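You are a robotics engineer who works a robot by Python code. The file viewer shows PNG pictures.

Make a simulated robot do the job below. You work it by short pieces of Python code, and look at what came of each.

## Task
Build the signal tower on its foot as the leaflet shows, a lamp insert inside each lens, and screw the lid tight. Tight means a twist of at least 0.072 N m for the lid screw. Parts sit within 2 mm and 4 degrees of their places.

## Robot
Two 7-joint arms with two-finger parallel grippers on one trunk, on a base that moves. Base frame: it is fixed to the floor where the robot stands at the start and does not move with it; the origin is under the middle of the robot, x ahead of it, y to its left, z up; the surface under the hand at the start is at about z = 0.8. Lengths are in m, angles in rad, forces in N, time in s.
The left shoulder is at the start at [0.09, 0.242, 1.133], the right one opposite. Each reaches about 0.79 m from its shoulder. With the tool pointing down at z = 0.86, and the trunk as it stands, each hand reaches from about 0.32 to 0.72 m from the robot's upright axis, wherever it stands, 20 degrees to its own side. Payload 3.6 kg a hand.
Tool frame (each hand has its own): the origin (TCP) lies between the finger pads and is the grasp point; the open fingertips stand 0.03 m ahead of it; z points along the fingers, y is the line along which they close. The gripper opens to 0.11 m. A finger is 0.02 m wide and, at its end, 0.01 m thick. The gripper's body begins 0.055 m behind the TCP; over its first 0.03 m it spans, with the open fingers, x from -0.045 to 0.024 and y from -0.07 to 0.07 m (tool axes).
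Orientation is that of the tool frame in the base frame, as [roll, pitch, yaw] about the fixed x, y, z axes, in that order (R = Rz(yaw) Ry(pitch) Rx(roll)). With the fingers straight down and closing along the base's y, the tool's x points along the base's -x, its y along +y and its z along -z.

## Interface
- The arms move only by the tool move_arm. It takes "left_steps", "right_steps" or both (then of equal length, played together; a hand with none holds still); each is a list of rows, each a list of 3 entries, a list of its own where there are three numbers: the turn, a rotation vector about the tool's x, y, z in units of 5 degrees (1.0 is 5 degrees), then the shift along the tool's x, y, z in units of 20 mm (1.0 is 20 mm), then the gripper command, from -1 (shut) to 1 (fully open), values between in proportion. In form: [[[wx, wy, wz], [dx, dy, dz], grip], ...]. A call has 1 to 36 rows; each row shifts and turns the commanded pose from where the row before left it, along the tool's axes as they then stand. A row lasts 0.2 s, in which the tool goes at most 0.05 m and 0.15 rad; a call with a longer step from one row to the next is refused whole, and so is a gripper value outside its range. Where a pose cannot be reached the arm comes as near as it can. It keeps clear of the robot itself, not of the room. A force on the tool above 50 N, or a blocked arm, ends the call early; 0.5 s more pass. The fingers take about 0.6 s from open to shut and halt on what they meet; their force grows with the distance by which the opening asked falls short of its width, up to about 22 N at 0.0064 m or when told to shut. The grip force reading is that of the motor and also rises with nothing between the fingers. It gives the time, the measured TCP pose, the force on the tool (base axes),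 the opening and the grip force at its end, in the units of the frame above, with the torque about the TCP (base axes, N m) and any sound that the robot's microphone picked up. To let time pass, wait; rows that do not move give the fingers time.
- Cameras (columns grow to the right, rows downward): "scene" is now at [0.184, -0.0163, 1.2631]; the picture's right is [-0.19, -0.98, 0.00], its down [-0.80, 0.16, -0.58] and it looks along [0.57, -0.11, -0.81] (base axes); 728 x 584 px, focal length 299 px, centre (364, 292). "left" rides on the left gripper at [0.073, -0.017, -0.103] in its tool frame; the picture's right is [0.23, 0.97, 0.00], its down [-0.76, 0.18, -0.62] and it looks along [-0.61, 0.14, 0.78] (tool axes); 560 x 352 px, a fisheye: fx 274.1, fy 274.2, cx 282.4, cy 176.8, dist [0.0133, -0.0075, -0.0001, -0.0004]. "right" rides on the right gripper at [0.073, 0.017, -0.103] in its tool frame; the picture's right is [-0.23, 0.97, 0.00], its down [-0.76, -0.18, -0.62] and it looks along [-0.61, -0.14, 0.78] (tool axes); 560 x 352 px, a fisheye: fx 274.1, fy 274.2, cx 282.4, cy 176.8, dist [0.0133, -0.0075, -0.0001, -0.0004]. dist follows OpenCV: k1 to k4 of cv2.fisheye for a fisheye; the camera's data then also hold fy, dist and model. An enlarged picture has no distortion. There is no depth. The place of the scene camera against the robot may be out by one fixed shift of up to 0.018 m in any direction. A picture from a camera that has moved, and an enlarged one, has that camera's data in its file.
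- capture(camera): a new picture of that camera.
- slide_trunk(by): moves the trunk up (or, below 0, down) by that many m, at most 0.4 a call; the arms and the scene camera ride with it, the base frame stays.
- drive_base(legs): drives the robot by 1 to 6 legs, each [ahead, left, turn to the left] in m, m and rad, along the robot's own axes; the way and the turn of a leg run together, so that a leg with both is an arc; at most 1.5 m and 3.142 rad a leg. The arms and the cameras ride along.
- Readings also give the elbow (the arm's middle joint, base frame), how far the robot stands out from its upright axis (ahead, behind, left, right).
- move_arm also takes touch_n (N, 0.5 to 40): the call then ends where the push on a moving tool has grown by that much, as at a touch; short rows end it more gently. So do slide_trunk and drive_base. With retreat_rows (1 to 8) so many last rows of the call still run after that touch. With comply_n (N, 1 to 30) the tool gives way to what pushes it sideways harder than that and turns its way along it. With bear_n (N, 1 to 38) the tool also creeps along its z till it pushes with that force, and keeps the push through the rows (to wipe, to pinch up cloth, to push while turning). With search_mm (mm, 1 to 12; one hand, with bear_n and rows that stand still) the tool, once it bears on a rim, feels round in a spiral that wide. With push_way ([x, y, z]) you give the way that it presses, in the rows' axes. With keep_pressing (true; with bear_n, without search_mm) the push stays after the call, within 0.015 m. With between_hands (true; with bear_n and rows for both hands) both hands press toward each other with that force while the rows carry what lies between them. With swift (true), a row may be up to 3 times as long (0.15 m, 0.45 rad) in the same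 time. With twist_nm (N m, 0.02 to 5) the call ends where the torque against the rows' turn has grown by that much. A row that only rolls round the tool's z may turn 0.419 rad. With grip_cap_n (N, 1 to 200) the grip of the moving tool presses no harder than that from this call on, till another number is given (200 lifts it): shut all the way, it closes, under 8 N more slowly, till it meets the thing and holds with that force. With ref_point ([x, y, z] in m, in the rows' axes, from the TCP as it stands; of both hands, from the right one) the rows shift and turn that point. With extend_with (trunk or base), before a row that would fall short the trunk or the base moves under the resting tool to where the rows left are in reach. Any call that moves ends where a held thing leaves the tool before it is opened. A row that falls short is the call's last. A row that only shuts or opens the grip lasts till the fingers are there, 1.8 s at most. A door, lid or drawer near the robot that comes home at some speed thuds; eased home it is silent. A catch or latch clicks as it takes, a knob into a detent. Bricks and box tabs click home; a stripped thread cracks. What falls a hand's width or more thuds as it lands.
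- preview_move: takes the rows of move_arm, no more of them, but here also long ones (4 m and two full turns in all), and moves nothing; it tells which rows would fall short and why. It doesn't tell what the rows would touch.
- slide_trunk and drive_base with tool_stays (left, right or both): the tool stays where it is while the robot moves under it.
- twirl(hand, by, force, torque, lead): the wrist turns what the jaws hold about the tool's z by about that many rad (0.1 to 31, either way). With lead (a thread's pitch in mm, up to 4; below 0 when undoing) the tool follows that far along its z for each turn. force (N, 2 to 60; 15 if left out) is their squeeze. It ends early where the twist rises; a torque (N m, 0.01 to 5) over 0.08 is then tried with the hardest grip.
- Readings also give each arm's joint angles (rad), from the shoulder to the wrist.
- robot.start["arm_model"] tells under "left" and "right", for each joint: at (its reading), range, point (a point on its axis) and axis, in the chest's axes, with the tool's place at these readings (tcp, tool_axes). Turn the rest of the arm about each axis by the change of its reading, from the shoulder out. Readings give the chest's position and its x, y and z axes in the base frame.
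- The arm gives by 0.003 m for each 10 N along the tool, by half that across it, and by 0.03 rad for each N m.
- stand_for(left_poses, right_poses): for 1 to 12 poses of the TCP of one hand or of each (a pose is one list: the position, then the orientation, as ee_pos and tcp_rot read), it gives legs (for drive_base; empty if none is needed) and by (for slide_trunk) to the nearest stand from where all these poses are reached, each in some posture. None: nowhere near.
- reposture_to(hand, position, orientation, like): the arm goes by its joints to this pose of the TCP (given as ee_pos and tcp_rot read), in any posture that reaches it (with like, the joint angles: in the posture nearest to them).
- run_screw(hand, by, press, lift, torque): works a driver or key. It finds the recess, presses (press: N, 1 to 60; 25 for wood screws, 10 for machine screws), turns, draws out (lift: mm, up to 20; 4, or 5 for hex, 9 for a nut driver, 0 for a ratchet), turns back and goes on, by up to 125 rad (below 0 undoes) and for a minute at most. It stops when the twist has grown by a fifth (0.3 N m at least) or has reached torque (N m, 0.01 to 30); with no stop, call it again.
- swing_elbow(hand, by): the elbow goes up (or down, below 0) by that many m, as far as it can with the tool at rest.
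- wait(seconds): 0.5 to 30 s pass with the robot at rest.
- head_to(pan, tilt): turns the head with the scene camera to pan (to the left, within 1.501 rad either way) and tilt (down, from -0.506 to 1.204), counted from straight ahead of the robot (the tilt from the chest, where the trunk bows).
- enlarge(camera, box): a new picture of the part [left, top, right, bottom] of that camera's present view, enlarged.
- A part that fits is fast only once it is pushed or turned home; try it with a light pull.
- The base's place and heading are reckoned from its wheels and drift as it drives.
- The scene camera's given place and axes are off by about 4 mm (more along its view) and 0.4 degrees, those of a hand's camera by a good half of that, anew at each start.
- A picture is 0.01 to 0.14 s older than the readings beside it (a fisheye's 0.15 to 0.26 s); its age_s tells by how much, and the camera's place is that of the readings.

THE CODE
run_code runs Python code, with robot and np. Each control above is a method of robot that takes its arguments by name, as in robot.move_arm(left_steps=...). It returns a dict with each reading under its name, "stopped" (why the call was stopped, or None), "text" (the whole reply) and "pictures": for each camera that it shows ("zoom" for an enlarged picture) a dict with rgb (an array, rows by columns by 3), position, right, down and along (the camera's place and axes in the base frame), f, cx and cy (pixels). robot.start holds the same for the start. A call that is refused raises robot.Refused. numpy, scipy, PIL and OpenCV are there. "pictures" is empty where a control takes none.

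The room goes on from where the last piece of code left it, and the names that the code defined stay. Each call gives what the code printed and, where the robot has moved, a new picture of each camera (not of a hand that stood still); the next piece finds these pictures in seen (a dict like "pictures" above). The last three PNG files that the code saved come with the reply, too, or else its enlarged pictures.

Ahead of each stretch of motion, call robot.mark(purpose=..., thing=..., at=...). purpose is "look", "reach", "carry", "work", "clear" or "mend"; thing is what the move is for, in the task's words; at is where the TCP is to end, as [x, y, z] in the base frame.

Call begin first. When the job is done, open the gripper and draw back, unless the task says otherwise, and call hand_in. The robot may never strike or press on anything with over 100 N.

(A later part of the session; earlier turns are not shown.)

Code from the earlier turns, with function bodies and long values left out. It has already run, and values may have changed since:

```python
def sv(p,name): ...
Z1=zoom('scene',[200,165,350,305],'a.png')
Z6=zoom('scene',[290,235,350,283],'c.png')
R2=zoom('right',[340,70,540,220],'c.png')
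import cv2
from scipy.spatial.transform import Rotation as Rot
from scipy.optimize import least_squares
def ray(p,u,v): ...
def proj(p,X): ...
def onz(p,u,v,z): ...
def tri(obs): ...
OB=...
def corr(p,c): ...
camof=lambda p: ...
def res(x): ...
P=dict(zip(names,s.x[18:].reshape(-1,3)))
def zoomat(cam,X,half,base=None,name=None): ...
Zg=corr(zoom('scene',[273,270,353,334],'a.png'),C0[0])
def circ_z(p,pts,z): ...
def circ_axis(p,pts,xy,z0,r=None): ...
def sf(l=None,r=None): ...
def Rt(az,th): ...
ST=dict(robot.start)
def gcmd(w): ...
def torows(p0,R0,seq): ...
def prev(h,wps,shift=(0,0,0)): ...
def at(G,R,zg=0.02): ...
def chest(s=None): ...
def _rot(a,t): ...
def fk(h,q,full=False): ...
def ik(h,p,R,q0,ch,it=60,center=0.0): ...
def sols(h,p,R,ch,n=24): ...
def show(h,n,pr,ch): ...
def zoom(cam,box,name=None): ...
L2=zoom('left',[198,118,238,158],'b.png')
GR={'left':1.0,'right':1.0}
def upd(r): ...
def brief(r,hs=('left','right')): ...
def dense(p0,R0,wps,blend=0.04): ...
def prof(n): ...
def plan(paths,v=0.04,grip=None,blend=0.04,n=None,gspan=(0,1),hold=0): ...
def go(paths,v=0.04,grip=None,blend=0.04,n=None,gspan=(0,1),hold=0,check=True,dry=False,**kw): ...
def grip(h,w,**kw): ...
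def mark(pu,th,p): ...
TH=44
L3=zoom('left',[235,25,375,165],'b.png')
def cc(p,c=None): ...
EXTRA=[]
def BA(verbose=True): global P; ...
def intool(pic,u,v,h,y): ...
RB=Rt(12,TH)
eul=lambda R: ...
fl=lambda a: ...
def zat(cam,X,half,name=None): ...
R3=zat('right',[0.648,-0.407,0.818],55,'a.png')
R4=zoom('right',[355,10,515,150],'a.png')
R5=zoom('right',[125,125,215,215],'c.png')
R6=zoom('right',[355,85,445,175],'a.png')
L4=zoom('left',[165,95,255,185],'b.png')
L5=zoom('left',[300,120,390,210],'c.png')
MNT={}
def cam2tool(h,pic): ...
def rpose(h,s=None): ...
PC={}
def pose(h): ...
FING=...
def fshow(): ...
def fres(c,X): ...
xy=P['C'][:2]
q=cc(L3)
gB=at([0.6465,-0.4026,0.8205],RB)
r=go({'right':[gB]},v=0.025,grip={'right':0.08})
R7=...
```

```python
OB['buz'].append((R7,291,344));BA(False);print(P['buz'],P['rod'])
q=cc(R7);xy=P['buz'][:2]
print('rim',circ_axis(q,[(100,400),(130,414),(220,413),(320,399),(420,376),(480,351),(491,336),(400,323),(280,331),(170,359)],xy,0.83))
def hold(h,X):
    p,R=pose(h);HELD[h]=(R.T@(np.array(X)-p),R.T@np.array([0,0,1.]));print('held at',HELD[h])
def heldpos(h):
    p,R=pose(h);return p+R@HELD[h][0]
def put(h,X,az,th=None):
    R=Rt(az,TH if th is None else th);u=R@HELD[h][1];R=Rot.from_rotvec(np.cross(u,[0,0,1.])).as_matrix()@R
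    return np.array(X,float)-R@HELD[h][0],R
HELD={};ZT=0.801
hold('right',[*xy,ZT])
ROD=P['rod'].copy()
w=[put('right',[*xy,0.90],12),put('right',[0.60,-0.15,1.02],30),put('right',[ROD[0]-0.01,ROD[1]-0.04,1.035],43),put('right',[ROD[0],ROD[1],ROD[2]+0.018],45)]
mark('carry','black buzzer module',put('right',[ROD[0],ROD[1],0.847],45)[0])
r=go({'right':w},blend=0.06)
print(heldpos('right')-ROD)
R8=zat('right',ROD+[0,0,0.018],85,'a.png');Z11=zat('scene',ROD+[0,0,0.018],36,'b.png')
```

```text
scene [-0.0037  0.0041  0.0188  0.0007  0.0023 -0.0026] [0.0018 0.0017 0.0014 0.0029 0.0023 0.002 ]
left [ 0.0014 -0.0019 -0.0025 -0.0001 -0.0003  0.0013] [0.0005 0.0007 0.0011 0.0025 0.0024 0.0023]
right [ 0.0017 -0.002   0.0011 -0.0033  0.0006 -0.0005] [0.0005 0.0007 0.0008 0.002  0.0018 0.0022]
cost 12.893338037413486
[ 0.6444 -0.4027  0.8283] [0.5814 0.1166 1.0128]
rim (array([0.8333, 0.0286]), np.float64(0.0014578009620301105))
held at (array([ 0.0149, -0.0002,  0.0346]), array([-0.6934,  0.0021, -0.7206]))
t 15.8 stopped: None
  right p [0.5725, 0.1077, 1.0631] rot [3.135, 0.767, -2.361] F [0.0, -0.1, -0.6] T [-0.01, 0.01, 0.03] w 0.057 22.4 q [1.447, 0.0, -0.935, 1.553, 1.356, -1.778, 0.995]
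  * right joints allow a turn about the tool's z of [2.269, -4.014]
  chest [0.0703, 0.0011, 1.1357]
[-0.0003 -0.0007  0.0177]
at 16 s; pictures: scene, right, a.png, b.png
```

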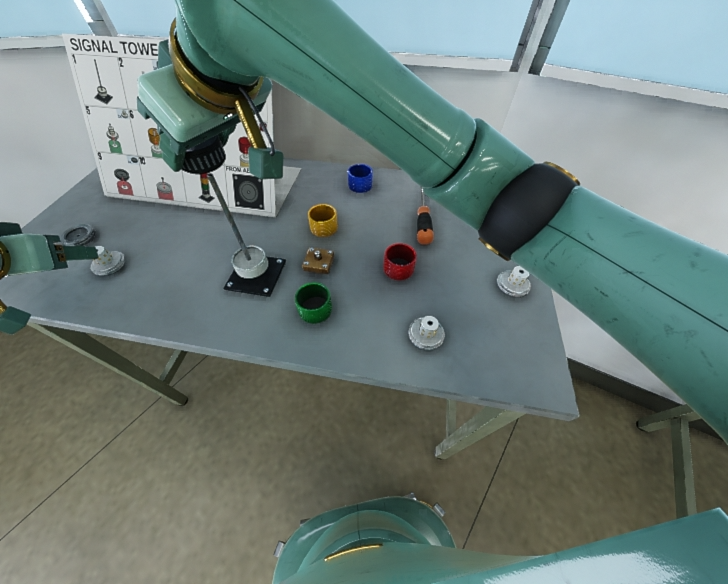

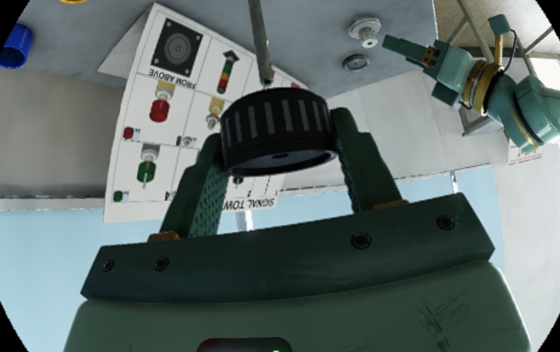

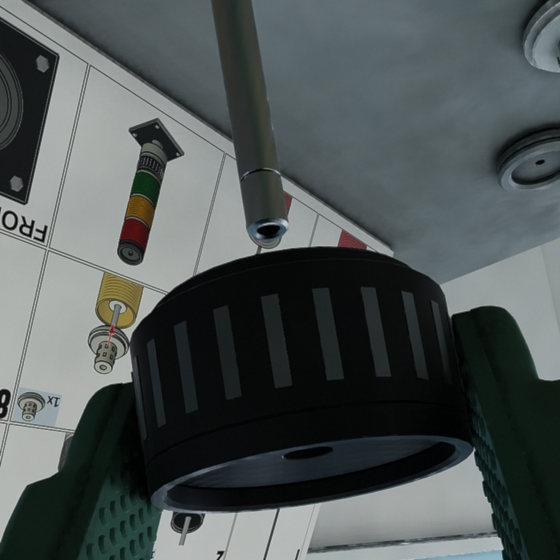

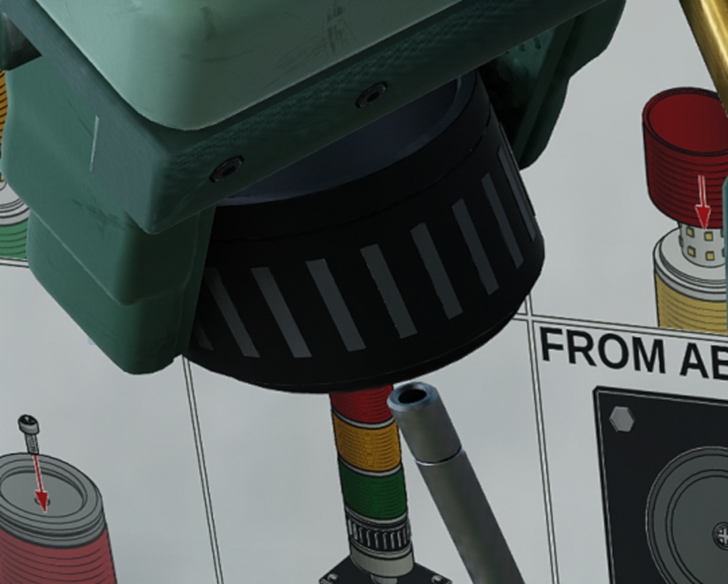

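```python
OB['rod']+=[(R8,268,230),(Z11,413,395)];OB['lid'].append((R8,541,162))
R9=zat('right',P['C'],30,'b.png');R10=zat('right',ROD,25,'c.png')
BA();ROD=P['rod'].copy()
ob=[(Z11,u,v,0) for u,v in[(250,356),(301,357),(356,349),(407,334),(453,314),(489,290),(516,264)]]+[(Z11,u,v,1) for u,v in[(262,268),(317,260),(371,246),(420,227),(459,203),(487,178)]]
ob+=[(R8,u,v,0) for u,v in[(181,323),(220,306),(270,294),(321,288),(368,287),(408,293)]]+[(R8,u,v,1) for u,v in[(191,411),(233,398),(283,387),(335,380),(383,376),(422,378)]]
hp=heldpos('right')
def f(x):
    r=[]
    for p,u,v,k in ob:
        a=x[5]+np.arange(24)*np.pi/12;X=np.c_[x[0]+x[2]*np.cos(a),x[1]+x[2]*np.sin(a),np.full(24,x[3+k])]
        q=cc(p);X=X[np.c_[np.cos(a),np.sin(a)]@(q['position']-hp)[:2]>0];e=proj(q,X)-[u,v];r+=list(e[np.argmin(np.hypot(*e.T))])
    return r
best=min((least_squares(f,[hp[0],hp[1],0.029,hp[2]+0.008,hp[2]+0.023,ph],x_scale=[.001]*5+[.03]) for ph in(0,.07,.13,.2)),key=lambda s:s.cost)
print(best.x,best.cost,hp,ROD)
```

```text
scene [-0.0023  0.0022  0.0167 -0.0032  0.0008 -0.0027] [0.001  0.0013 0.001  0.0021 0.0015 0.0012]
left [ 0.0013 -0.0014 -0.0031 -0.0018  0.0007  0.0024] [0.0005 0.0008 0.0012 0.0023 0.0023 0.0023]
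right [ 0.0021 -0.0016  0.0005 -0.0016 -0.001  -0.0022] [0.0004 0.0007 0.0008 0.0015 0.0016 0.002 ]
cost 18.525752296510287
rod [0.5826 0.1167 1.0133] [0.0009 0.0006 0.0008] s0.0 l0.7 r0.6 s0.2
fb1 [0.537  0.0972 0.8077] [0.0012 0.0007 0.0016] s0.3 l0.7
fb2 [0.5629 0.1623 0.8077] [0.0013 0.0009 0.0017] s0.2 l0.5
fb3 [0.6027 0.0713 0.8076] [0.0015 0.0007 0.0017] s0.1 l0.2
screw [ 0.5895 -0.004   0.8308] [0.0017 0.0007 0.002 ] s0.3 l0.7
hb1 [ 0.5659 -0.0141  0.8171] [0.0014 0.0006 0.0018] s0.1 l0.2
hb2 [0.579  0.0195 0.8171] [0.0015 0.0006 0.0018] s0.1 l0.2
hb3 [0.6122 0.006  0.817 ] [0.0016 0.0007 0.0018] s0.2 l0.4
hb4 [ 0.5992 -0.0272  0.817 ] [0.0016 0.0007 0.0018] s0.2 l0.3
A [ 0.3986 -0.1616  0.8399] [0.0009 0.0007 0.0009] s0.1 r0.4
B [ 0.4669 -0.3525  0.8399] [0.0011 0.0011 0.0009] s0.2 r0.7
buz [ 0.6432 -0.4028  0.8287] [0.0015 0.0005 0.0008] s0.1 r0.8 r0.5 r0.4
tip [ 0.789  -0.2769  0.8056] [0.0013 0.0008 0.0009] s0.1 r1.7 r0.2
hole [ 0.6068 -0.2223  0.8318] [0.0035 0.0017 0.0035] s0.2 r0.8
C [0.662  0.3974 0.8399] [0.0012 0.0006 0.0008] s0.2 l0.3
lid [0.7508 0.4771 0.8095] [0.0015 0.001  0.001 ] s0.1 l0.2 r1.0
rodb [0.5825 0.1168 0.8459] [0.001  0.0006 0.0013] s0.3 l0.4
ft [-0.      0.      0.0281] [0.0002 0.0002 0.0009]
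[ 0.5815  0.1167  0.0292  1.0396  1.0535 -0.0692] 154.15223106639309 [0.5812 0.1159 1.0305] [0.5826 0.1167 1.0133]
at 16 s; pictures: b.png, c.png
```

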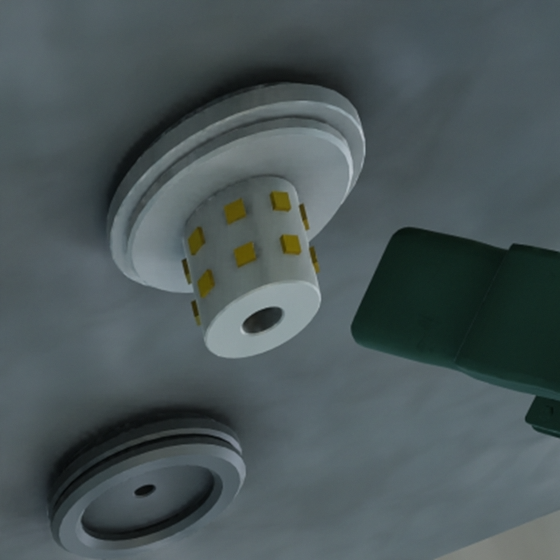

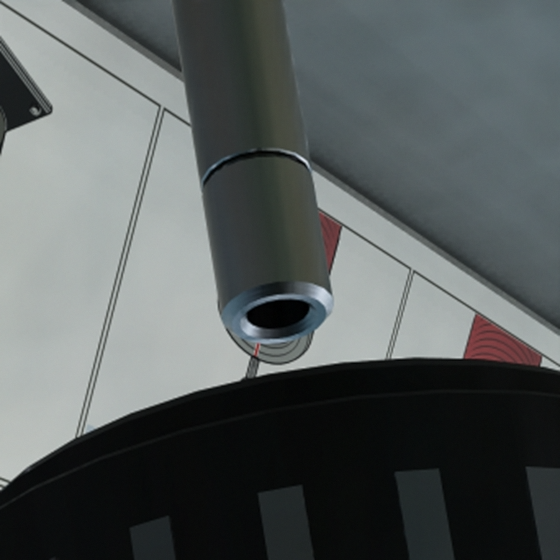

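```python
OB['rod'][2]=(R10,277,315.5);OB['C'].append((R9,263,320));OB['lid'][-1]=(R9,145,490)
BA();ROD=P['rod'].copy()
print('local rod',tri([(cc(R10),277,315.5),(cc(Z11),413,395)]))
def f(x,N):
    r=[]
    for p,u,v,k in ob:
        a=x[5]+np.arange(N)*2*np.pi/N;X=np.c_[x[0]+x[2]*np.cos(a),x[1]+x[2]*np.sin(a),np.full(N,x[3+k])]
        q=cc(p);X=X[np.c_[np.cos(a),np.sin(a)]@(q['position']-hp)[:2]>0];e=proj(q,X)-[u,v];r+=list(e[np.argmin(np.hypot(*e.T))])
    return r
for N in(22,23,24,25,26):
    best=min((least_squares(f,[hp[0],hp[1],0.029,hp[2]+0.008,hp[2]+0.023,ph],x_scale=[.001]*5+[.03],args=(N,)) for ph in(0,.07,.13,.2)),key=lambda s:s.cost)
    print(N,best.x,best.cost)
def lat(pic,u,v,X):
    o,d=ray(cc(pic),u,v);n=np.array([-d[1],d[0],0]);n/=np.linalg.norm(n);t=((X-o)[:2]@d[:2])/(d[:2]@d[:2]);return 'left %.2f mm along %s, z %.4f'%(1000*(o-X)@n,n[:2].round(2),(o+t*d)[2])
print('rod R',lat(R10,277,315.5,ROD));print('rod R low',lat(R8,232,0,ROD));print('hole R',lat(R8,308,453,ROD));print('rod S',lat(Z11,413,395,ROD));print('rod L',lat(L2,290.5,304.5,ROD))
```

```text
scene [-0.0024  0.002   0.0164 -0.0036  0.0009 -0.0025] [0.0009 0.0013 0.001  0.0021 0.0014 0.0011]
left [ 0.0012 -0.0013 -0.0032 -0.0019  0.001   0.0023] [0.0005 0.0008 0.0012 0.0023 0.0023 0.0023]
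right [ 0.0021 -0.0015  0.0005 -0.0014 -0.0011 -0.0023] [0.0004 0.0007 0.0008 0.0014 0.0016 0.0019]
cost 18.969778854932848
rod [0.5827 0.1167 1.0133] [0.0009 0.0006 0.0008] s0.0 l0.7 r0.5 s0.2
fb1 [0.537  0.0973 0.8076] [0.0012 0.0007 0.0016] s0.3 l0.7
fb2 [0.563  0.1624 0.8077] [0.0013 0.0008 0.0016] s0.3 l0.6
fb3 [0.6028 0.0713 0.8076] [0.0015 0.0007 0.0016] s0.1 l0.3
screw [ 0.5897 -0.004   0.8306] [0.0016 0.0007 0.002 ] s0.3 l0.7
hb1 [ 0.566  -0.0141  0.8169] [0.0014 0.0006 0.0017] s0.1 l0.2
hb2 [0.5792 0.0195 0.8169] [0.0015 0.0006 0.0018] s0.1 l0.2
hb3 [0.6123 0.006  0.8169] [0.0016 0.0006 0.0018] s0.2 l0.4
hb4 [ 0.5993 -0.0272  0.8169] [0.0016 0.0007 0.0018] s0.2 l0.4
A [ 0.3984 -0.1616  0.8401] [0.0008 0.0007 0.0008] s0.1 r0.4
B [ 0.4667 -0.3524  0.8401] [0.0011 0.0011 0.0008] s0.2 r0.7
buz [ 0.643  -0.4028  0.8288] [0.0014 0.0005 0.0008] s0.1 r0.7 r0.5 r0.4
tip [ 0.7889 -0.277   0.8056] [0.0013 0.0008 0.0008] s0.1 r1.8 r0.2
hole [ 0.6065 -0.2222  0.832 ] [0.0034 0.0017 0.0035] s0.2 r0.8
C [0.6618 0.3973 0.8401] [0.0009 0.0005 0.0007] s0.3 l0.3 r0.4
lid [0.7513 0.4774 0.8093] [0.0014 0.001  0.001 ] s0.0 l0.1 r0.4
rodb [0.5826 0.1168 0.8459] [0.001  0.0006 0.0013] s0.3 l0.4
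ft [-0.      0.      0.0281] [0.0002 0.0002 0.0009]
local rod (array([0.5831, 0.1167, 1.0133]), [0.29, 0.29])
22 [0.5796 0.1155 0.0271 1.0396 1.0535 0.1598] 153.0062105233848
23 [0.5806 0.1161 0.0282 1.0396 1.0535 0.3132] 136.47955107380946
24 [ 0.5816  0.1167  0.0293  1.0397  1.0535 -0.0699] 128.2746510084064
25 [0.5827 0.1173 0.0303 1.0397 1.0535 0.0802] 126.3611732891229
26 [0.5837 0.118  0.0314 1.0397 1.0535 0.2187] 129.2181453289313
rod R left -0.28 mm along [-0.6  0.8], z 1.0138
rod R low left 0.05 mm along [-0.6  0.8], z 0.9642
hole R left 0.43 mm along [-0.6  0.8], z 1.0578
rod S left -0.09 mm along [-0.32  0.95], z 1.0132
rod L left 0.32 mm along [0.2  0.98], z 1.0122
at 16 s; pictures: none, as the robot has not moved
```

```python
hold('right',[0.5816-0.0004,0.1167,1.0305]);HELD['right']=(HELD['right'][0],np.array([-0.6934,0.0021,-0.7206]))
def rel(h,ds,v=0.005,**kw):
    p,R=pose(h);return go({h:[(p+np.array(d),R) for d in ds]},v=v,blend=0.004,**kw)
r=rel('right',[[0.0014,0,-0.008],[0.0014,0,-0.056]],touch_n=4)
print(heldpos('right')-ROD)
R11=zat('right',heldpos('right')+[0,0,0.025],85,'a.png')
```

```text
held at (array([0.0145, 0.0004, 0.035 ]), array([-0.6943,  0.0041, -0.7196]))
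t 18.8 stopped: None
  right p [0.5726, 0.1071, 1.0098] rot [3.137, 0.767, -2.361] F [-0.4, -1.0, -0.6] T [-0.03, 0.03, 0.01] w 0.057 21.4 q [1.335, 0.024, -0.981, 1.571, 1.234, -1.67, 0.935]
  * right joints allow a turn about the tool's z of [2.443, -4.014]
  chest [0.0701, 0.001, 1.1357]
[ 0.      0.0002 -0.0387]
at 19 s; pictures: scene, right, a.png
```

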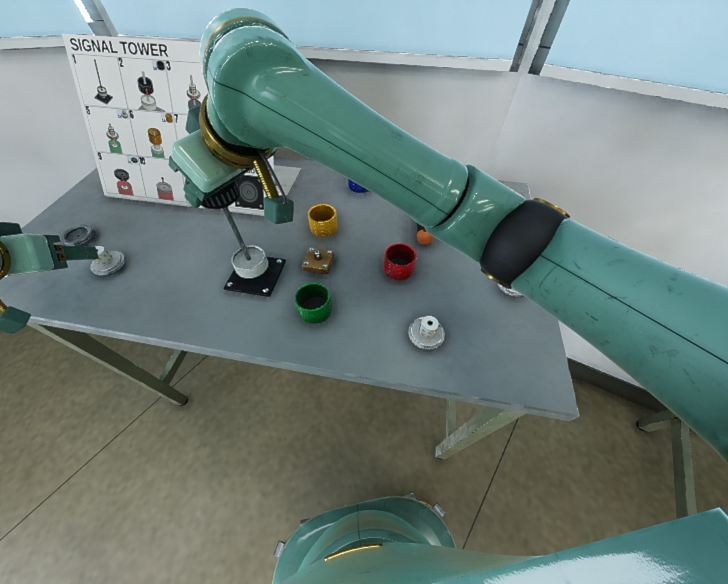

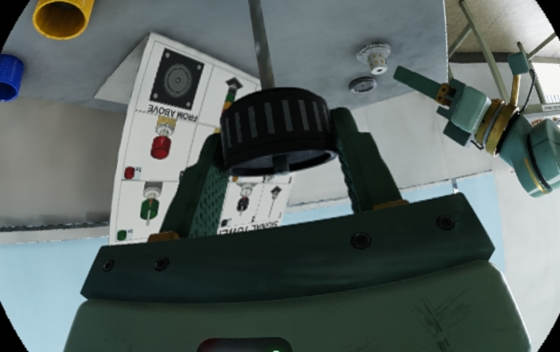

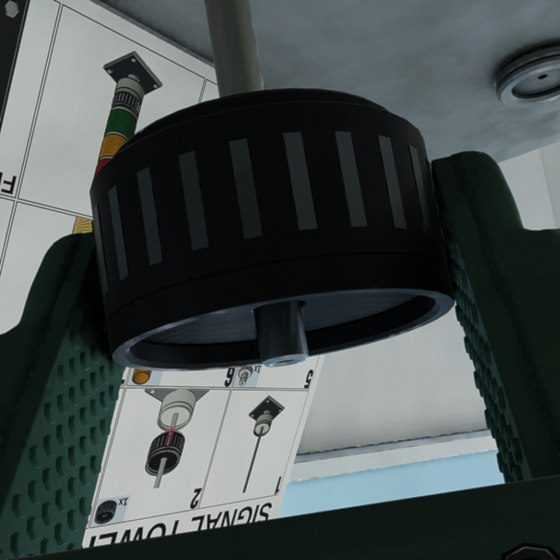

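```python
def slide(h,steps,hold=0,**kw):
    p,R=pose(h);rows=[[[0,0,0],fl(R.T@np.array(d,float)/0.02),GR[h]] for d in steps]+[[[0,0,0],[0,0,0],GR[h]]]*hold
    r=upd(robot.move_arm(**{h+'_steps':rows},**kw));brief(r,[h]);return r
dz=heldpos('right')[2]-0.853
r=slide('right',[[0,0,-dz/24]]*24+[[0,0,-0.0012]]*10,touch_n=6)
print(heldpos('right'))
R11=zat('right',heldpos('right')+[0,0,0.008],85,'a.png');Z12=zat('scene',heldpos('right')+[0,0,0.008],36,'b.png')
```

```text
t 25.4 stopped: stopped in row 31 (right hand): the force on the tool changed by as much as was asked; the commanded pose now lies on the row's line, as far along as the tool got
  right p [0.573, 0.1061, 0.8828] rot [-3.141, 0.769, -2.356] F [-2.6, -0.5, -1.3] T [-0.03, 0.06, -0.02] w 0.0574 22.1 q [1.114, 0.061, -1.084, 1.503, 0.953, -1.36, 0.775]
  * right joints allow a turn about the tool's z of [2.269, -5.236]
  * stopped in row 31 (right hand) the force on the tool changed by as much as was asked; the commanded pose now lies on the row's line, as far along as the tool got
  chest [0.0701, 0.0011, 1.1357]
[0.583  0.1178 0.8481]
at 25 s; pictures: scene, right, a.png, b.png
```

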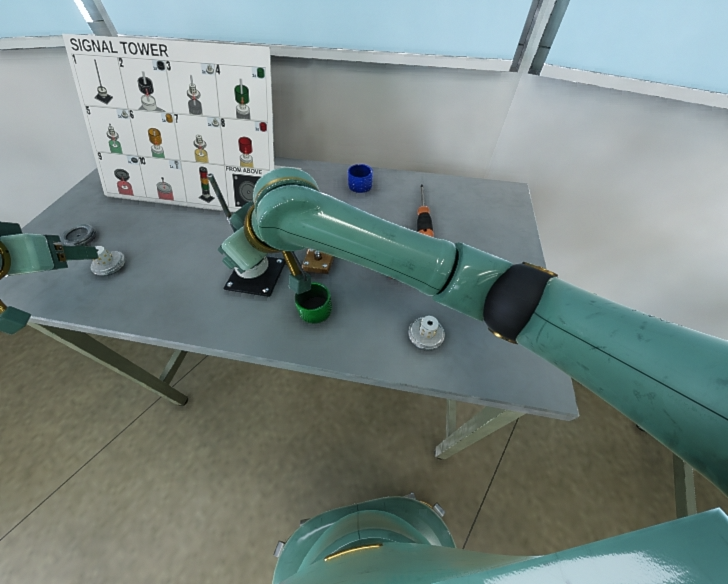

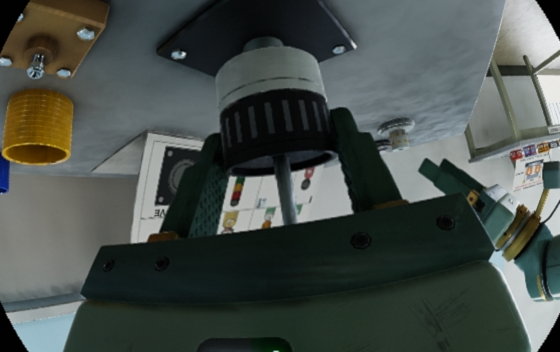

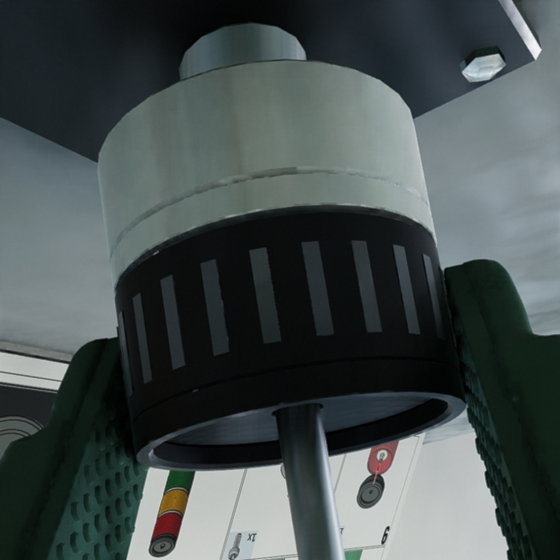

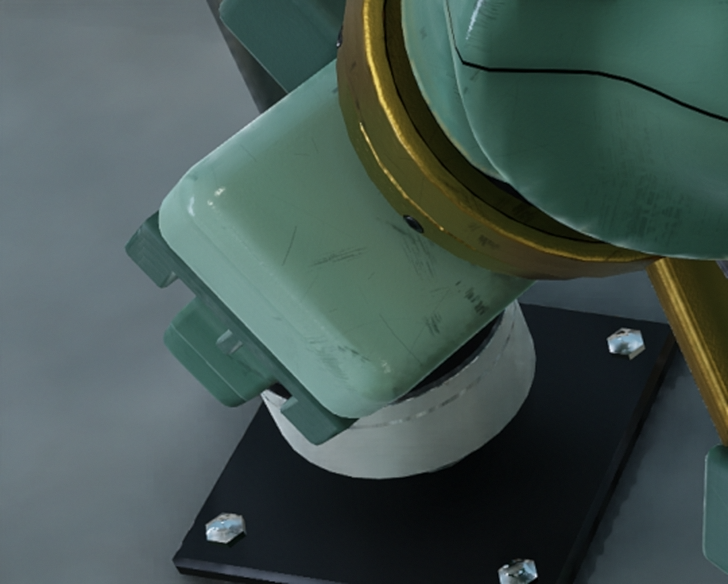

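```python
def bright(p,name,g=0.55):sv((255*(p['rgb']/255.)**g).astype(np.uint8),name)
q=zoom('right',[235,60,305,130]);bright(q,'a.png')
R12=zoom('right',[8,25,78,95],'b.png');R13=zoom('right',[0,75,100,175],'c.png')
```

```text
at 25 s; pictures: a.png, b.png, c.png
```

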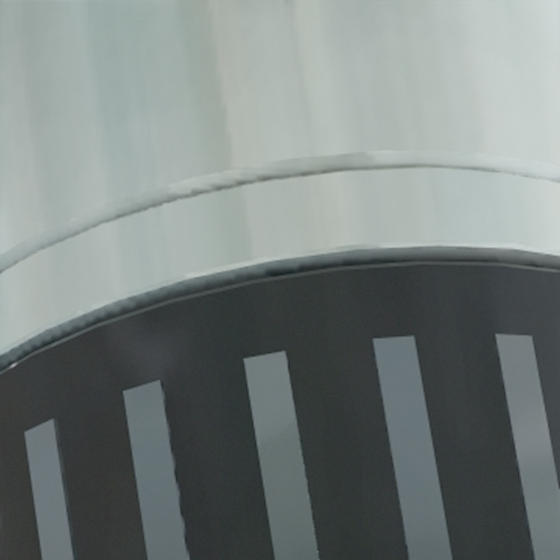

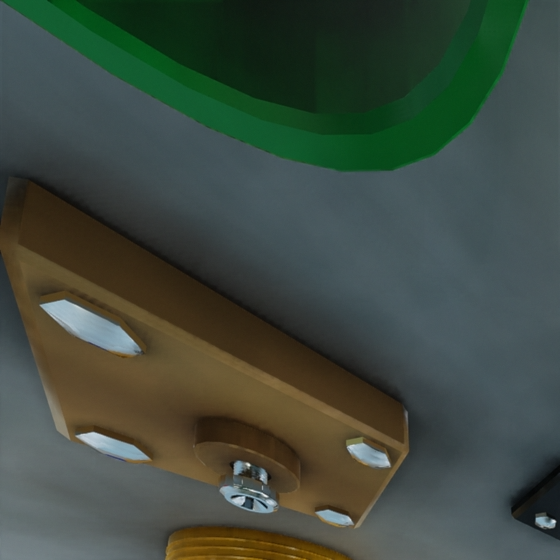

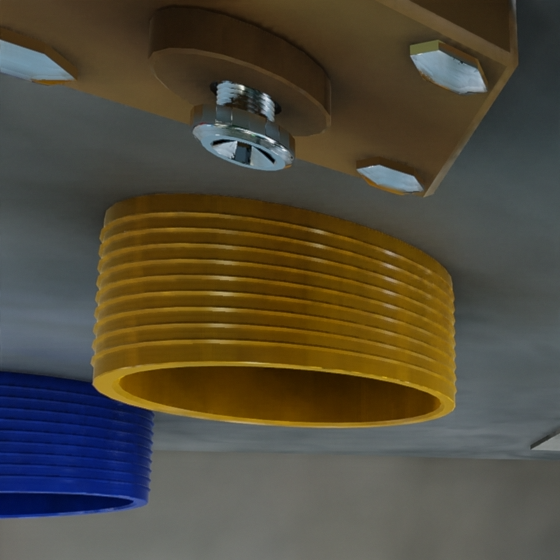

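```python
OB['hb1'].append((R12,91,326));OB['hb2'].append((R12,369,456));OB['hb3'].append((R12,333,518));OB['hb4'].append((R12,113,446));OB['screw'].append((R12,249,502));OB['fb3'].append((R12,545,522));OB['fb2'].append((R11,483,69))
OB['screw'][0]=(Z6,328,208)
BA();ROD=P['rod'].copy()
Zg['cam']='scene'
Zg0=dict(Zg);
for k in('position','right','down','along'):Zg0[k]=Z1[k]
cg,e=circ_z(cc(Zg0),[(197,255),(250,155),(370,115),(470,147),(519,230),(470,328),(340,377),(230,339)],0.842);print('green',cg,e)
RG=Rt(32,TH);p,R=pose('right')
preG=at([cg[0]-0.03,cg[1]-0.02,0.895],RG)
mark('clear','black buzzer module',preG[0])
grip('right',0.08)
r=go({'right':[(p+[-0.04,-0.04,0.02],R),preG]},v=0.03)
RC=Rt(-2.5,TH);gC=at([P['C'][0]+0.0005,P['C'][1],0.8285],RC)
mark('reach','lamp insert',gC[0])
r=go({'left':[gC]},v=0.025,grip={'left':0.045})
print(pose('left')[0]-gC[0])
L6=zat('left',P['C']+[0,0,-0.015],70,'a.png');R14=zat('right',[cg[0],cg[1],0.825],60,'b.png')
```

```text
scene [-0.0024  0.0014  0.0175 -0.0029 -0.0001 -0.0033] [0.0009 0.0012 0.0008 0.0019 0.0014 0.001 ]
left [ 0.0016 -0.0009 -0.0037 -0.0012 -0.0013  0.0038] [0.0005 0.0007 0.0012 0.0019 0.0019 0.0023]
right [ 0.0021 -0.0018  0.0003 -0.0033 -0.     -0.0029] [0.0004 0.0007 0.0006 0.0012 0.0015 0.0018]
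cost 24.362381443074252
rod [0.5822 0.1164 1.014 ] [0.0007 0.0005 0.0007] s0.1 l0.5 r0.3 s0.1
fb1 [0.5361 0.0969 0.8103] [0.0008 0.0006 0.0008] s0.3 l0.7
fb2 [0.5623 0.1617 0.8103] [0.0007 0.0007 0.0008] s0.3 l0.5 r0.3
fb3 [0.6014 0.0712 0.8103] [0.0009 0.0005 0.0009] s0.2 l0.3 r0.0
screw [ 0.5879 -0.0036  0.8344] [0.001  0.0005 0.001 ] s0.2 l0.8 r0.0
hb1 [ 0.5641 -0.0137  0.8204] [0.0008 0.0005 0.0009] s0.2 l0.2 r0.1
hb2 [0.5775 0.0197 0.8204] [0.0009 0.0005 0.001 ] s0.2 l0.1 r0.1
hb3 [0.6106 0.0063 0.8204] [0.001  0.0005 0.001 ] s0.6 l0.2 r0.4
hb4 [ 0.5974 -0.0267  0.8203] [0.0009 0.0006 0.0009] s0.3 l0.4 r0.0
A [ 0.3995 -0.1612  0.8404] [0.0008 0.0007 0.0008] s0.0 r0.1
B [ 0.4679 -0.3517  0.8405] [0.001  0.001  0.0008] s0.1 r0.4
buz [ 0.645  -0.4025  0.8283] [0.0013 0.0005 0.0007] s0.2 r1.1 r0.7 r0.4
tip [ 0.7902 -0.2762  0.8057] [0.0012 0.0007 0.0008] s0.2 r1.3 r0.1
hole [ 0.6082 -0.2219  0.8316] [0.0034 0.0017 0.0036] s0.2 r0.9
C [0.6619 0.3973 0.8404] [0.0009 0.0005 0.0007] s0.5 l0.6 r0.8
lid [0.7512 0.4773 0.8099] [0.0014 0.001  0.0009] s0.1 l0.4 r0.8
rodb [0.5821 0.1165 0.8475] [0.0008 0.0005 0.0011] s0.4 l0.5
ft [-0.      0.0001  0.0278] [0.0002 0.0002 0.0009]
green [0.4833 0.014  0.0289] 0.0004784956448939774
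t 26.1 stopped: None
  right p [0.5743, 0.1083, 0.884] rot [3.141, 0.767, -2.356] F [-0.7, -0.2, -0.7] T [-0.02, 0.03, -0.01] w 0.0803 0.0 q [1.117, 0.058, -1.082, 1.496, 0.955, -1.361, 0.775]
  * left_mean force [0.1, -0.14, -0.13]
  * right_mean force [-0.73, -0.65, -0.32]
  * right joints allow a turn about the tool's z of [2.269, -5.236]
  chest [0.0703, 0.0011, 1.1357]
t 28.3 stopped: None
  right p [0.442, -0.0106, 0.908] rot [-3.135, 0.77, -2.58] F [0.6, -0.2, -0.1] T [0.02, -0.01, -0.01] w 0.0803 0.0 q [0.885, 0.382, -1.059, 2.293, 0.977, -1.957, 1.41]
  * right joints allow a turn about the tool's z of [2.094, -5.76]
  chest [0.0702, 0.0011, 1.1357]
t 30.7 stopped: None
  left p [0.649, 0.3987, 0.8449] rot [3.139, 0.772, 3.097] F [-0.2, 0.1, -0.2] T [-0.03, -0.01, -0.01] w 0.0451 0.0 q [1.415, 1.058, -1.552, 1.491, 1.082, -0.705, 0.92]
  * left joints allow a turn about the tool's z of [4.538, -2.269]
  chest [0.0702, 0.0011, 1.1357]
[0.0012 0.0013 0.0031]
at 31 s; pictures: scene, right, left, a.png, b.png
```

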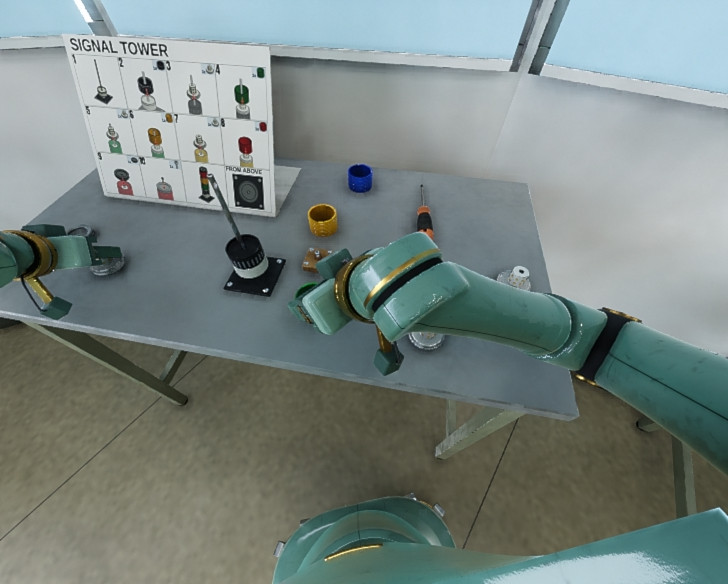

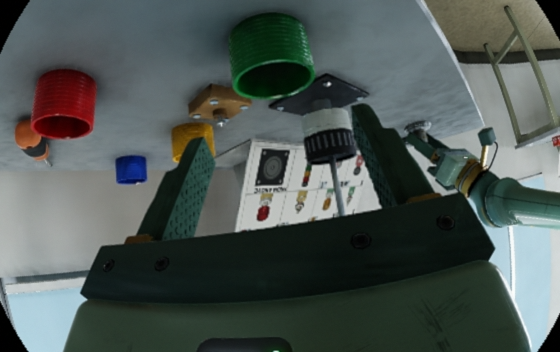

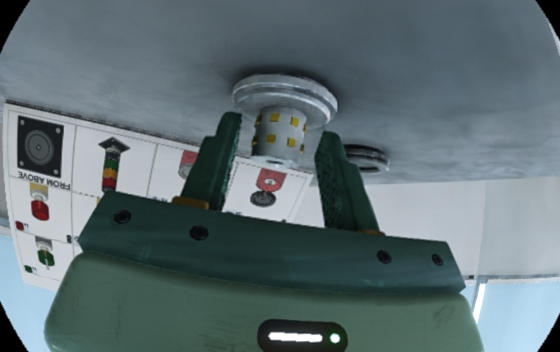

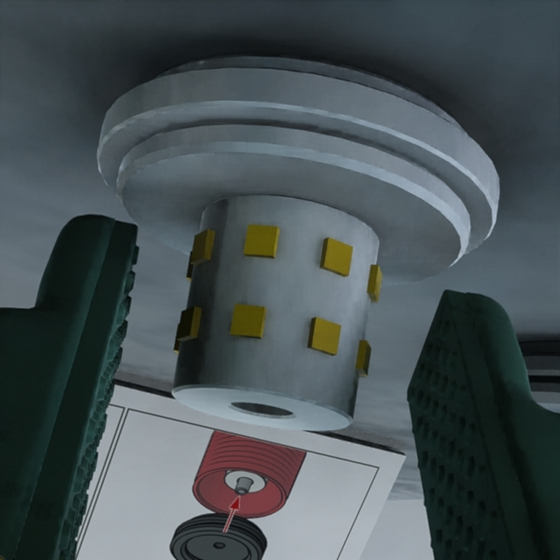

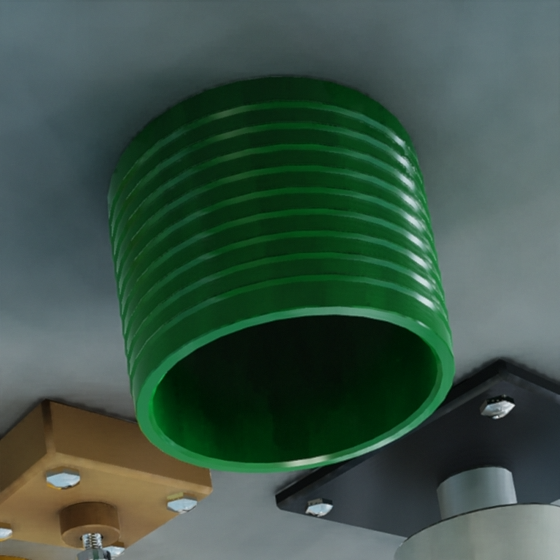

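```python
OB['C'].append((L6,263,409));OB['fb1'].append((R14,498,408));OB['fb3'].append((R14,319,509));OB['hb1'].append((R14,63,479));OB['hb2'].append((R14,181,504))
BA(False);print(P['C'],P['rod']);ROD=P['rod'].copy()
print(lat(L6,263,409,P['C']))
p,R=pose('left');print(R.T@(P['C']-p))
def shut(h,target=None,**kw):
    p,R=pose(h);rows=[]
    if target is not None:rows=torows(p,R,[(target,R,GR[h])])+[[[0,0,0],[0,0,0],GR[h]]]
    r=upd(robot.move_arm(**{h+'_steps':rows+[[[0,0,0],[0,0,0],-1.0]]},**kw));GR[h]=-1.0;brief(r,[h]);return r
gC=at([P['C'][0],P['C'][1],0.829],RC);print(gC[0]-p)
shut('left',gC[0]);print(pose('left')[0]-gC[0])
L7=zat('left',P['C']+[0,0,-0.015],70,'a.png')
```

```text
scene [-0.0015  0.0019  0.0179 -0.0018 -0.002  -0.0037] [0.0009 0.0012 0.0008 0.0019 0.0013 0.001 ]
left [ 0.0013 -0.0018 -0.0033 -0.0041 -0.0001  0.0032] [0.0005 0.0007 0.0011 0.0019 0.0018 0.0022]
right [ 0.0018 -0.0023  0.0007 -0.0044  0.0019 -0.0014] [0.0004 0.0006 0.0005 0.0011 0.0014 0.0017]
cost 32.25529385264167
[0.6611 0.3972 0.8414] [0.5825 0.1166 1.0137]
left 0.23 mm along [-0.07  1.  ], z 0.8420
[-0.0051 -0.0015  0.0113]
[-0.0024 -0.0014 -0.0026]
t 31.8 stopped: None
  left p [0.6478, 0.3985, 0.8414] rot [3.139, 0.772, 3.097] F [-0.7, -0.3, -0.4] T [0.01, 0.0, -0.03] w 0.0249 22.2 q [1.407, 1.061, -1.548, 1.504, 1.065, -0.707, 0.937]
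  * left_mean force [0.18, -0.17, -0.11]
  * right_mean force [0.2, -0.05, -0.14]
  * left joints allow a turn about the tool's z of [4.538, -2.269]
  chest [0.0703, 0.0011, 1.1357]
[-0.0016  0.0005 -0.0016]
at 32 s; pictures: scene, left, a.png
```

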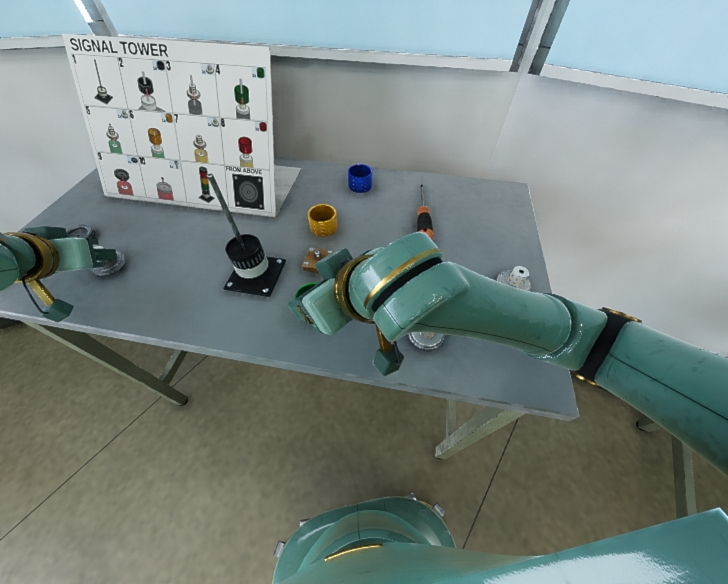

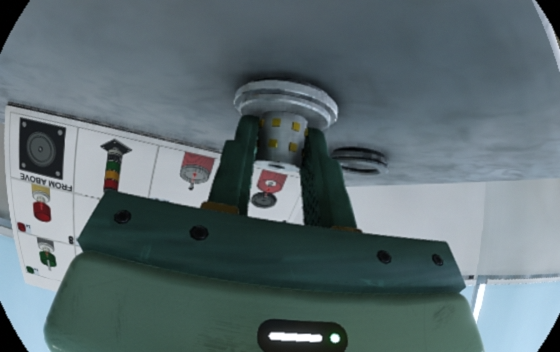

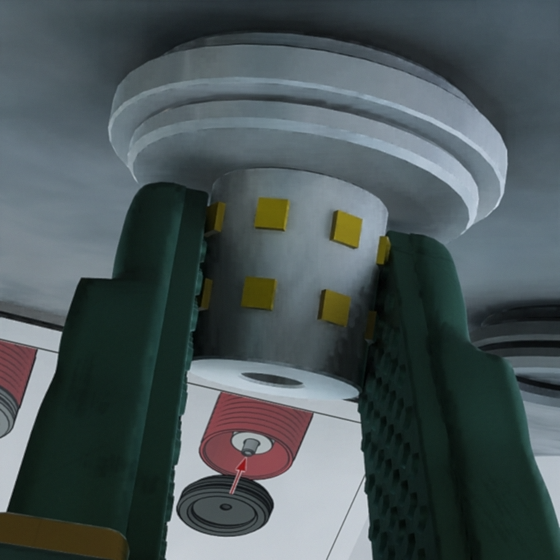

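```python
def cpose(h):
    if PC.get(h,(None,))[0]!=ST['time_s']:PC[h]=(ST['time_s'],cam2tool(h,robot.capture(camera=h)['pictures'][h]))
    p,R=PC[h][1];return p.copy(),R.copy()
def pose(h):
    p,R=cpose(h);p2,R2=rpose(h)
    return (p+p2)/2,Rot.from_matrix(np.array([R,R2])).mean().as_matrix()
ZT=0.802
hold('left',[P['C'][0],P['C'][1],ZT]);HELD['left'][0][1]=0
xy=heldpos('left')[:2]
w=[put('left',[*xy,0.90],-2.5),put('left',[0.60,0.25,1.03],-15),put('left',[ROD[0],ROD[1]+0.04,1.038],-23),put('left',[ROD[0],ROD[1],ROD[2]+0.018],-25)]
mark('carry','lamp insert',put('left',[ROD[0],ROD[1],0.876],-25)[0])
r=go({'left':w},blend=0.06)
print(heldpos('left')-ROD,cpose('left')[0]-rpose('left')[0])
L8=zat('left',ROD+[0,0,0.022],75,'a.png');Z13=zat('scene',ROD+[0,0,0.018],30,'b.png')
```

```text
held at (array([ 0.0172, -0.0006,  0.0385]), array([-0.6962,  0.0015, -0.7178]))
t 35.1 stopped: None
  left p [0.5711, 0.1211, 1.0704] rot [-3.141, 0.765, 2.706] F [0.6, 0.1, -0.3] T [-0.04, 0.02, 0.01] w 0.0249 22.0 q [1.897, 0.77, -1.468, 1.998, 1.562, -1.401, 1.285]
  * left joints allow a turn about the tool's z of [4.189, -1.571]
  chest [0.0714, 0.0002, 1.136]
[ 0.0005 -0.0011  0.018 ] [-0.0018  0.001   0.0019]
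at 35 s; pictures: scene, left, a.png, b.png
```

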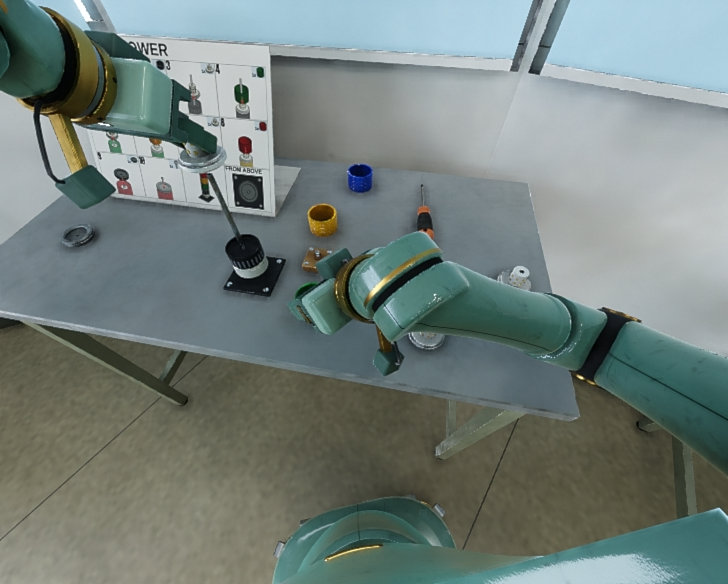

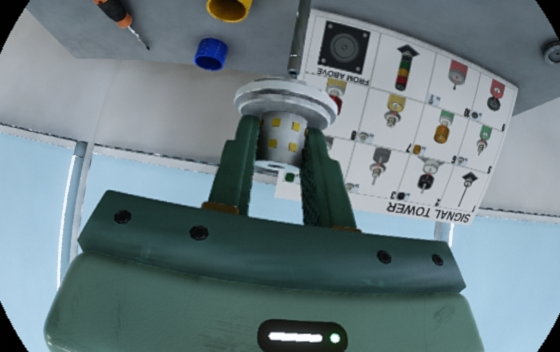

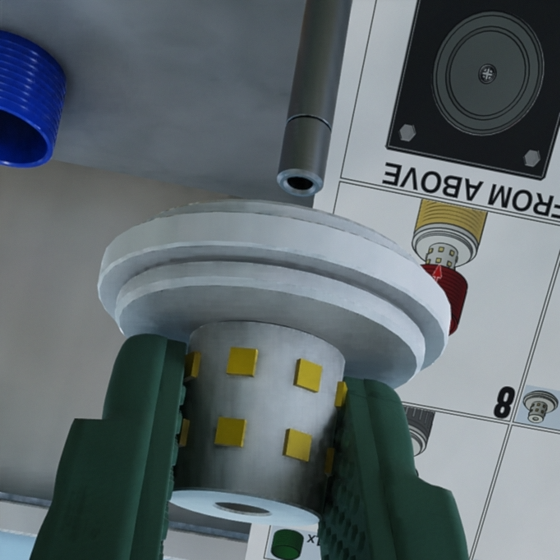

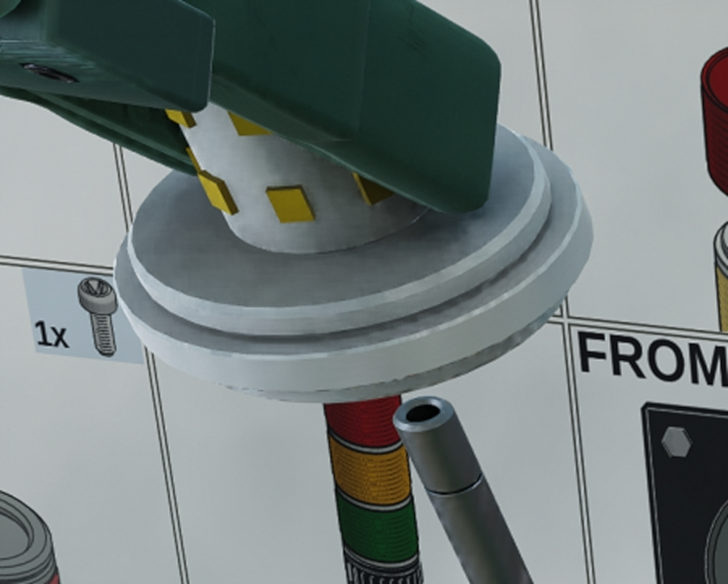

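```python
def rect(pic,X,hw=0.036,lo=-0.012,hi=0.06,s=10,g=0.7,name=None):
    q=cc(pic);d=(np.array(X)-q['position']);d[2]=0;D=np.linalg.norm(d);d/=D;n=np.array([d[1],-d[0],0])
    W=int(round(2*hw*1000*s));H=int(round((hi-lo)*1000*s))
    a,b=np.meshgrid((np.arange(W)-W/2)/s/1000,hi-np.arange(H)/s/1000)
    uv=proj(q,np.array(X)+a.reshape(-1,1)*n+b.reshape(-1,1)*[0,0,1]).reshape(H,W,2).astype(np.float32)
    im=cv2.remap(pic['rgb'],uv[...,0],uv[...,1],cv2.INTER_CUBIC);im=(255*(im/255.)**g).astype(np.uint8)
    if name:
        o=im.copy()
        for x in(0,-4,4,-13,13,-29,29):
            c=int(W/2+x*s)
            if 0<=c<W:o[::6,c]=(255,0,255)
        sv(o,name)
    print(pic['cam'],'right =',n[:2].round(3),'dist %.4f'%D);return im,n
def edges(im,y0,y1,xs,s=10,w=14):
    pr=im[y0:y1].astype(float).mean(0);g=np.linalg.norm(np.gradient(cv2.GaussianBlur(pr[None],(0,0),1.2)[0],axis=0),axis=1);W=im.shape[1];o=[]
    for x in xs:
        c=int(W/2+x*s);a=max(0,c-w);i=a+np.argmax(g[a:c+w]);o.append((i-W/2)/s)
    return np.round(o,2),'mid %.2f'%np.mean(o)
print(ST['robot x, y, heading'])
i1,n1=rect(L8,ROD,name='a.png');i2,n2=rect(Z13,ROD,name='b.png')
```

```text
[-0.0005, 0.0019, -0.002]
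left right = [-0.313 -0.95 ] dist 0.1428
scene right = [ 0.324 -0.946] dist 0.4111
at 35 s; pictures: a.png, b.png
```

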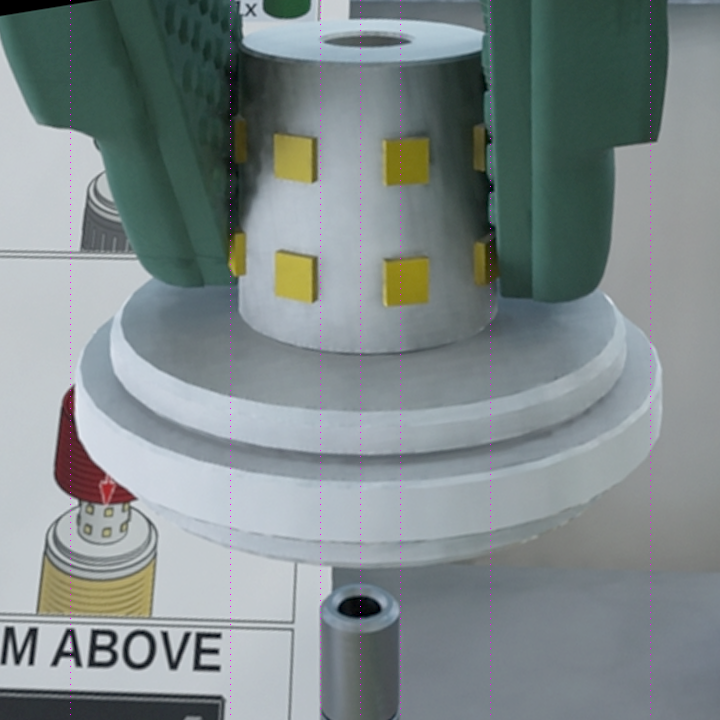

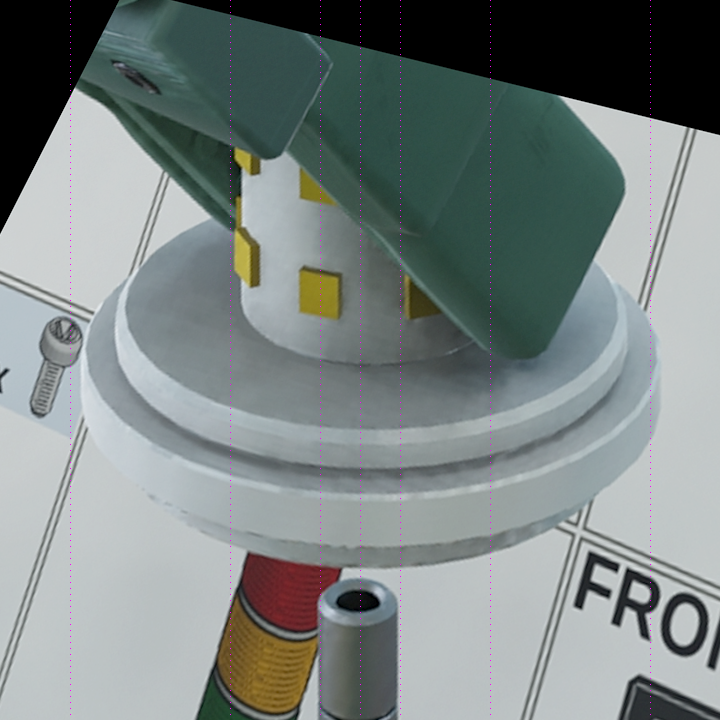

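```python
def solve2(ns,offs):return np.r_[np.linalg.lstsq(np.array([n[:2] for n in ns]),-np.array(offs)/1000,rcond=None)[0],0]
def thread(h,d,zseat,touch=6):
    z=heldpos(h)[2];dz=z-0.024-(zseat+0.007);n=int(np.clip(np.ceil(dz/0.005),1,18))
    return slide(h,[d*0.5+[0,0,-0.003]]*2+[[0,0,-0.003]]*6+[[0,0,-dz/n]]*n+[[0,0,-0.0012]]*10,touch_n=touch)
d=solve2([n1,n2],[0.85,1.35]);print(d)
r=thread('left',d,0.8765);print(heldpos('left'))
L9=zat('left',heldpos('left')+[0,0,0.008],80);_=rect(L9,[ROD[0],ROD[1],0.88],lo=-0.035,hi=0.04,name='a.png')
R15=zat('right',heldpos('left')+[0,0,0.005],45);_=rect(R15,[ROD[0],ROD[1],0.88],lo=-0.035,hi=0.04,name='b.png')
```

```text
[-0.0008  0.0012  0.    ]
t 44.0 stopped: stopped in row 35 (left hand): the force on the tool changed by as much as was asked; the commanded pose now lies on the row's line, as far along as the tool got
  left p [0.57, 0.1223, 0.9172] rot [3.139, 0.772, 2.704] F [-0.4, 0.8, 2.3] T [0.04, 0.0, 0.03] w 0.0249 21.2 q [1.553, 0.777, -1.571, 2.005, 1.056, -1.182, 1.335]
  * left joints allow a turn about the tool's z of [5.061, -2.618]
  * stopped in row 35 (left hand) the force on the tool changed by as much as was asked; the commanded pose now lies on the row's line, as far along as the tool got
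  chest [0.0711, 0.0001, 1.136]
[0.5824 0.1165 0.8766]
left right = [-0.313 -0.95 ] dist 0.1438
right right = [ 0.57  -0.822] dist 0.3110
at 44 s; pictures: scene, left, a.png, b.png
```

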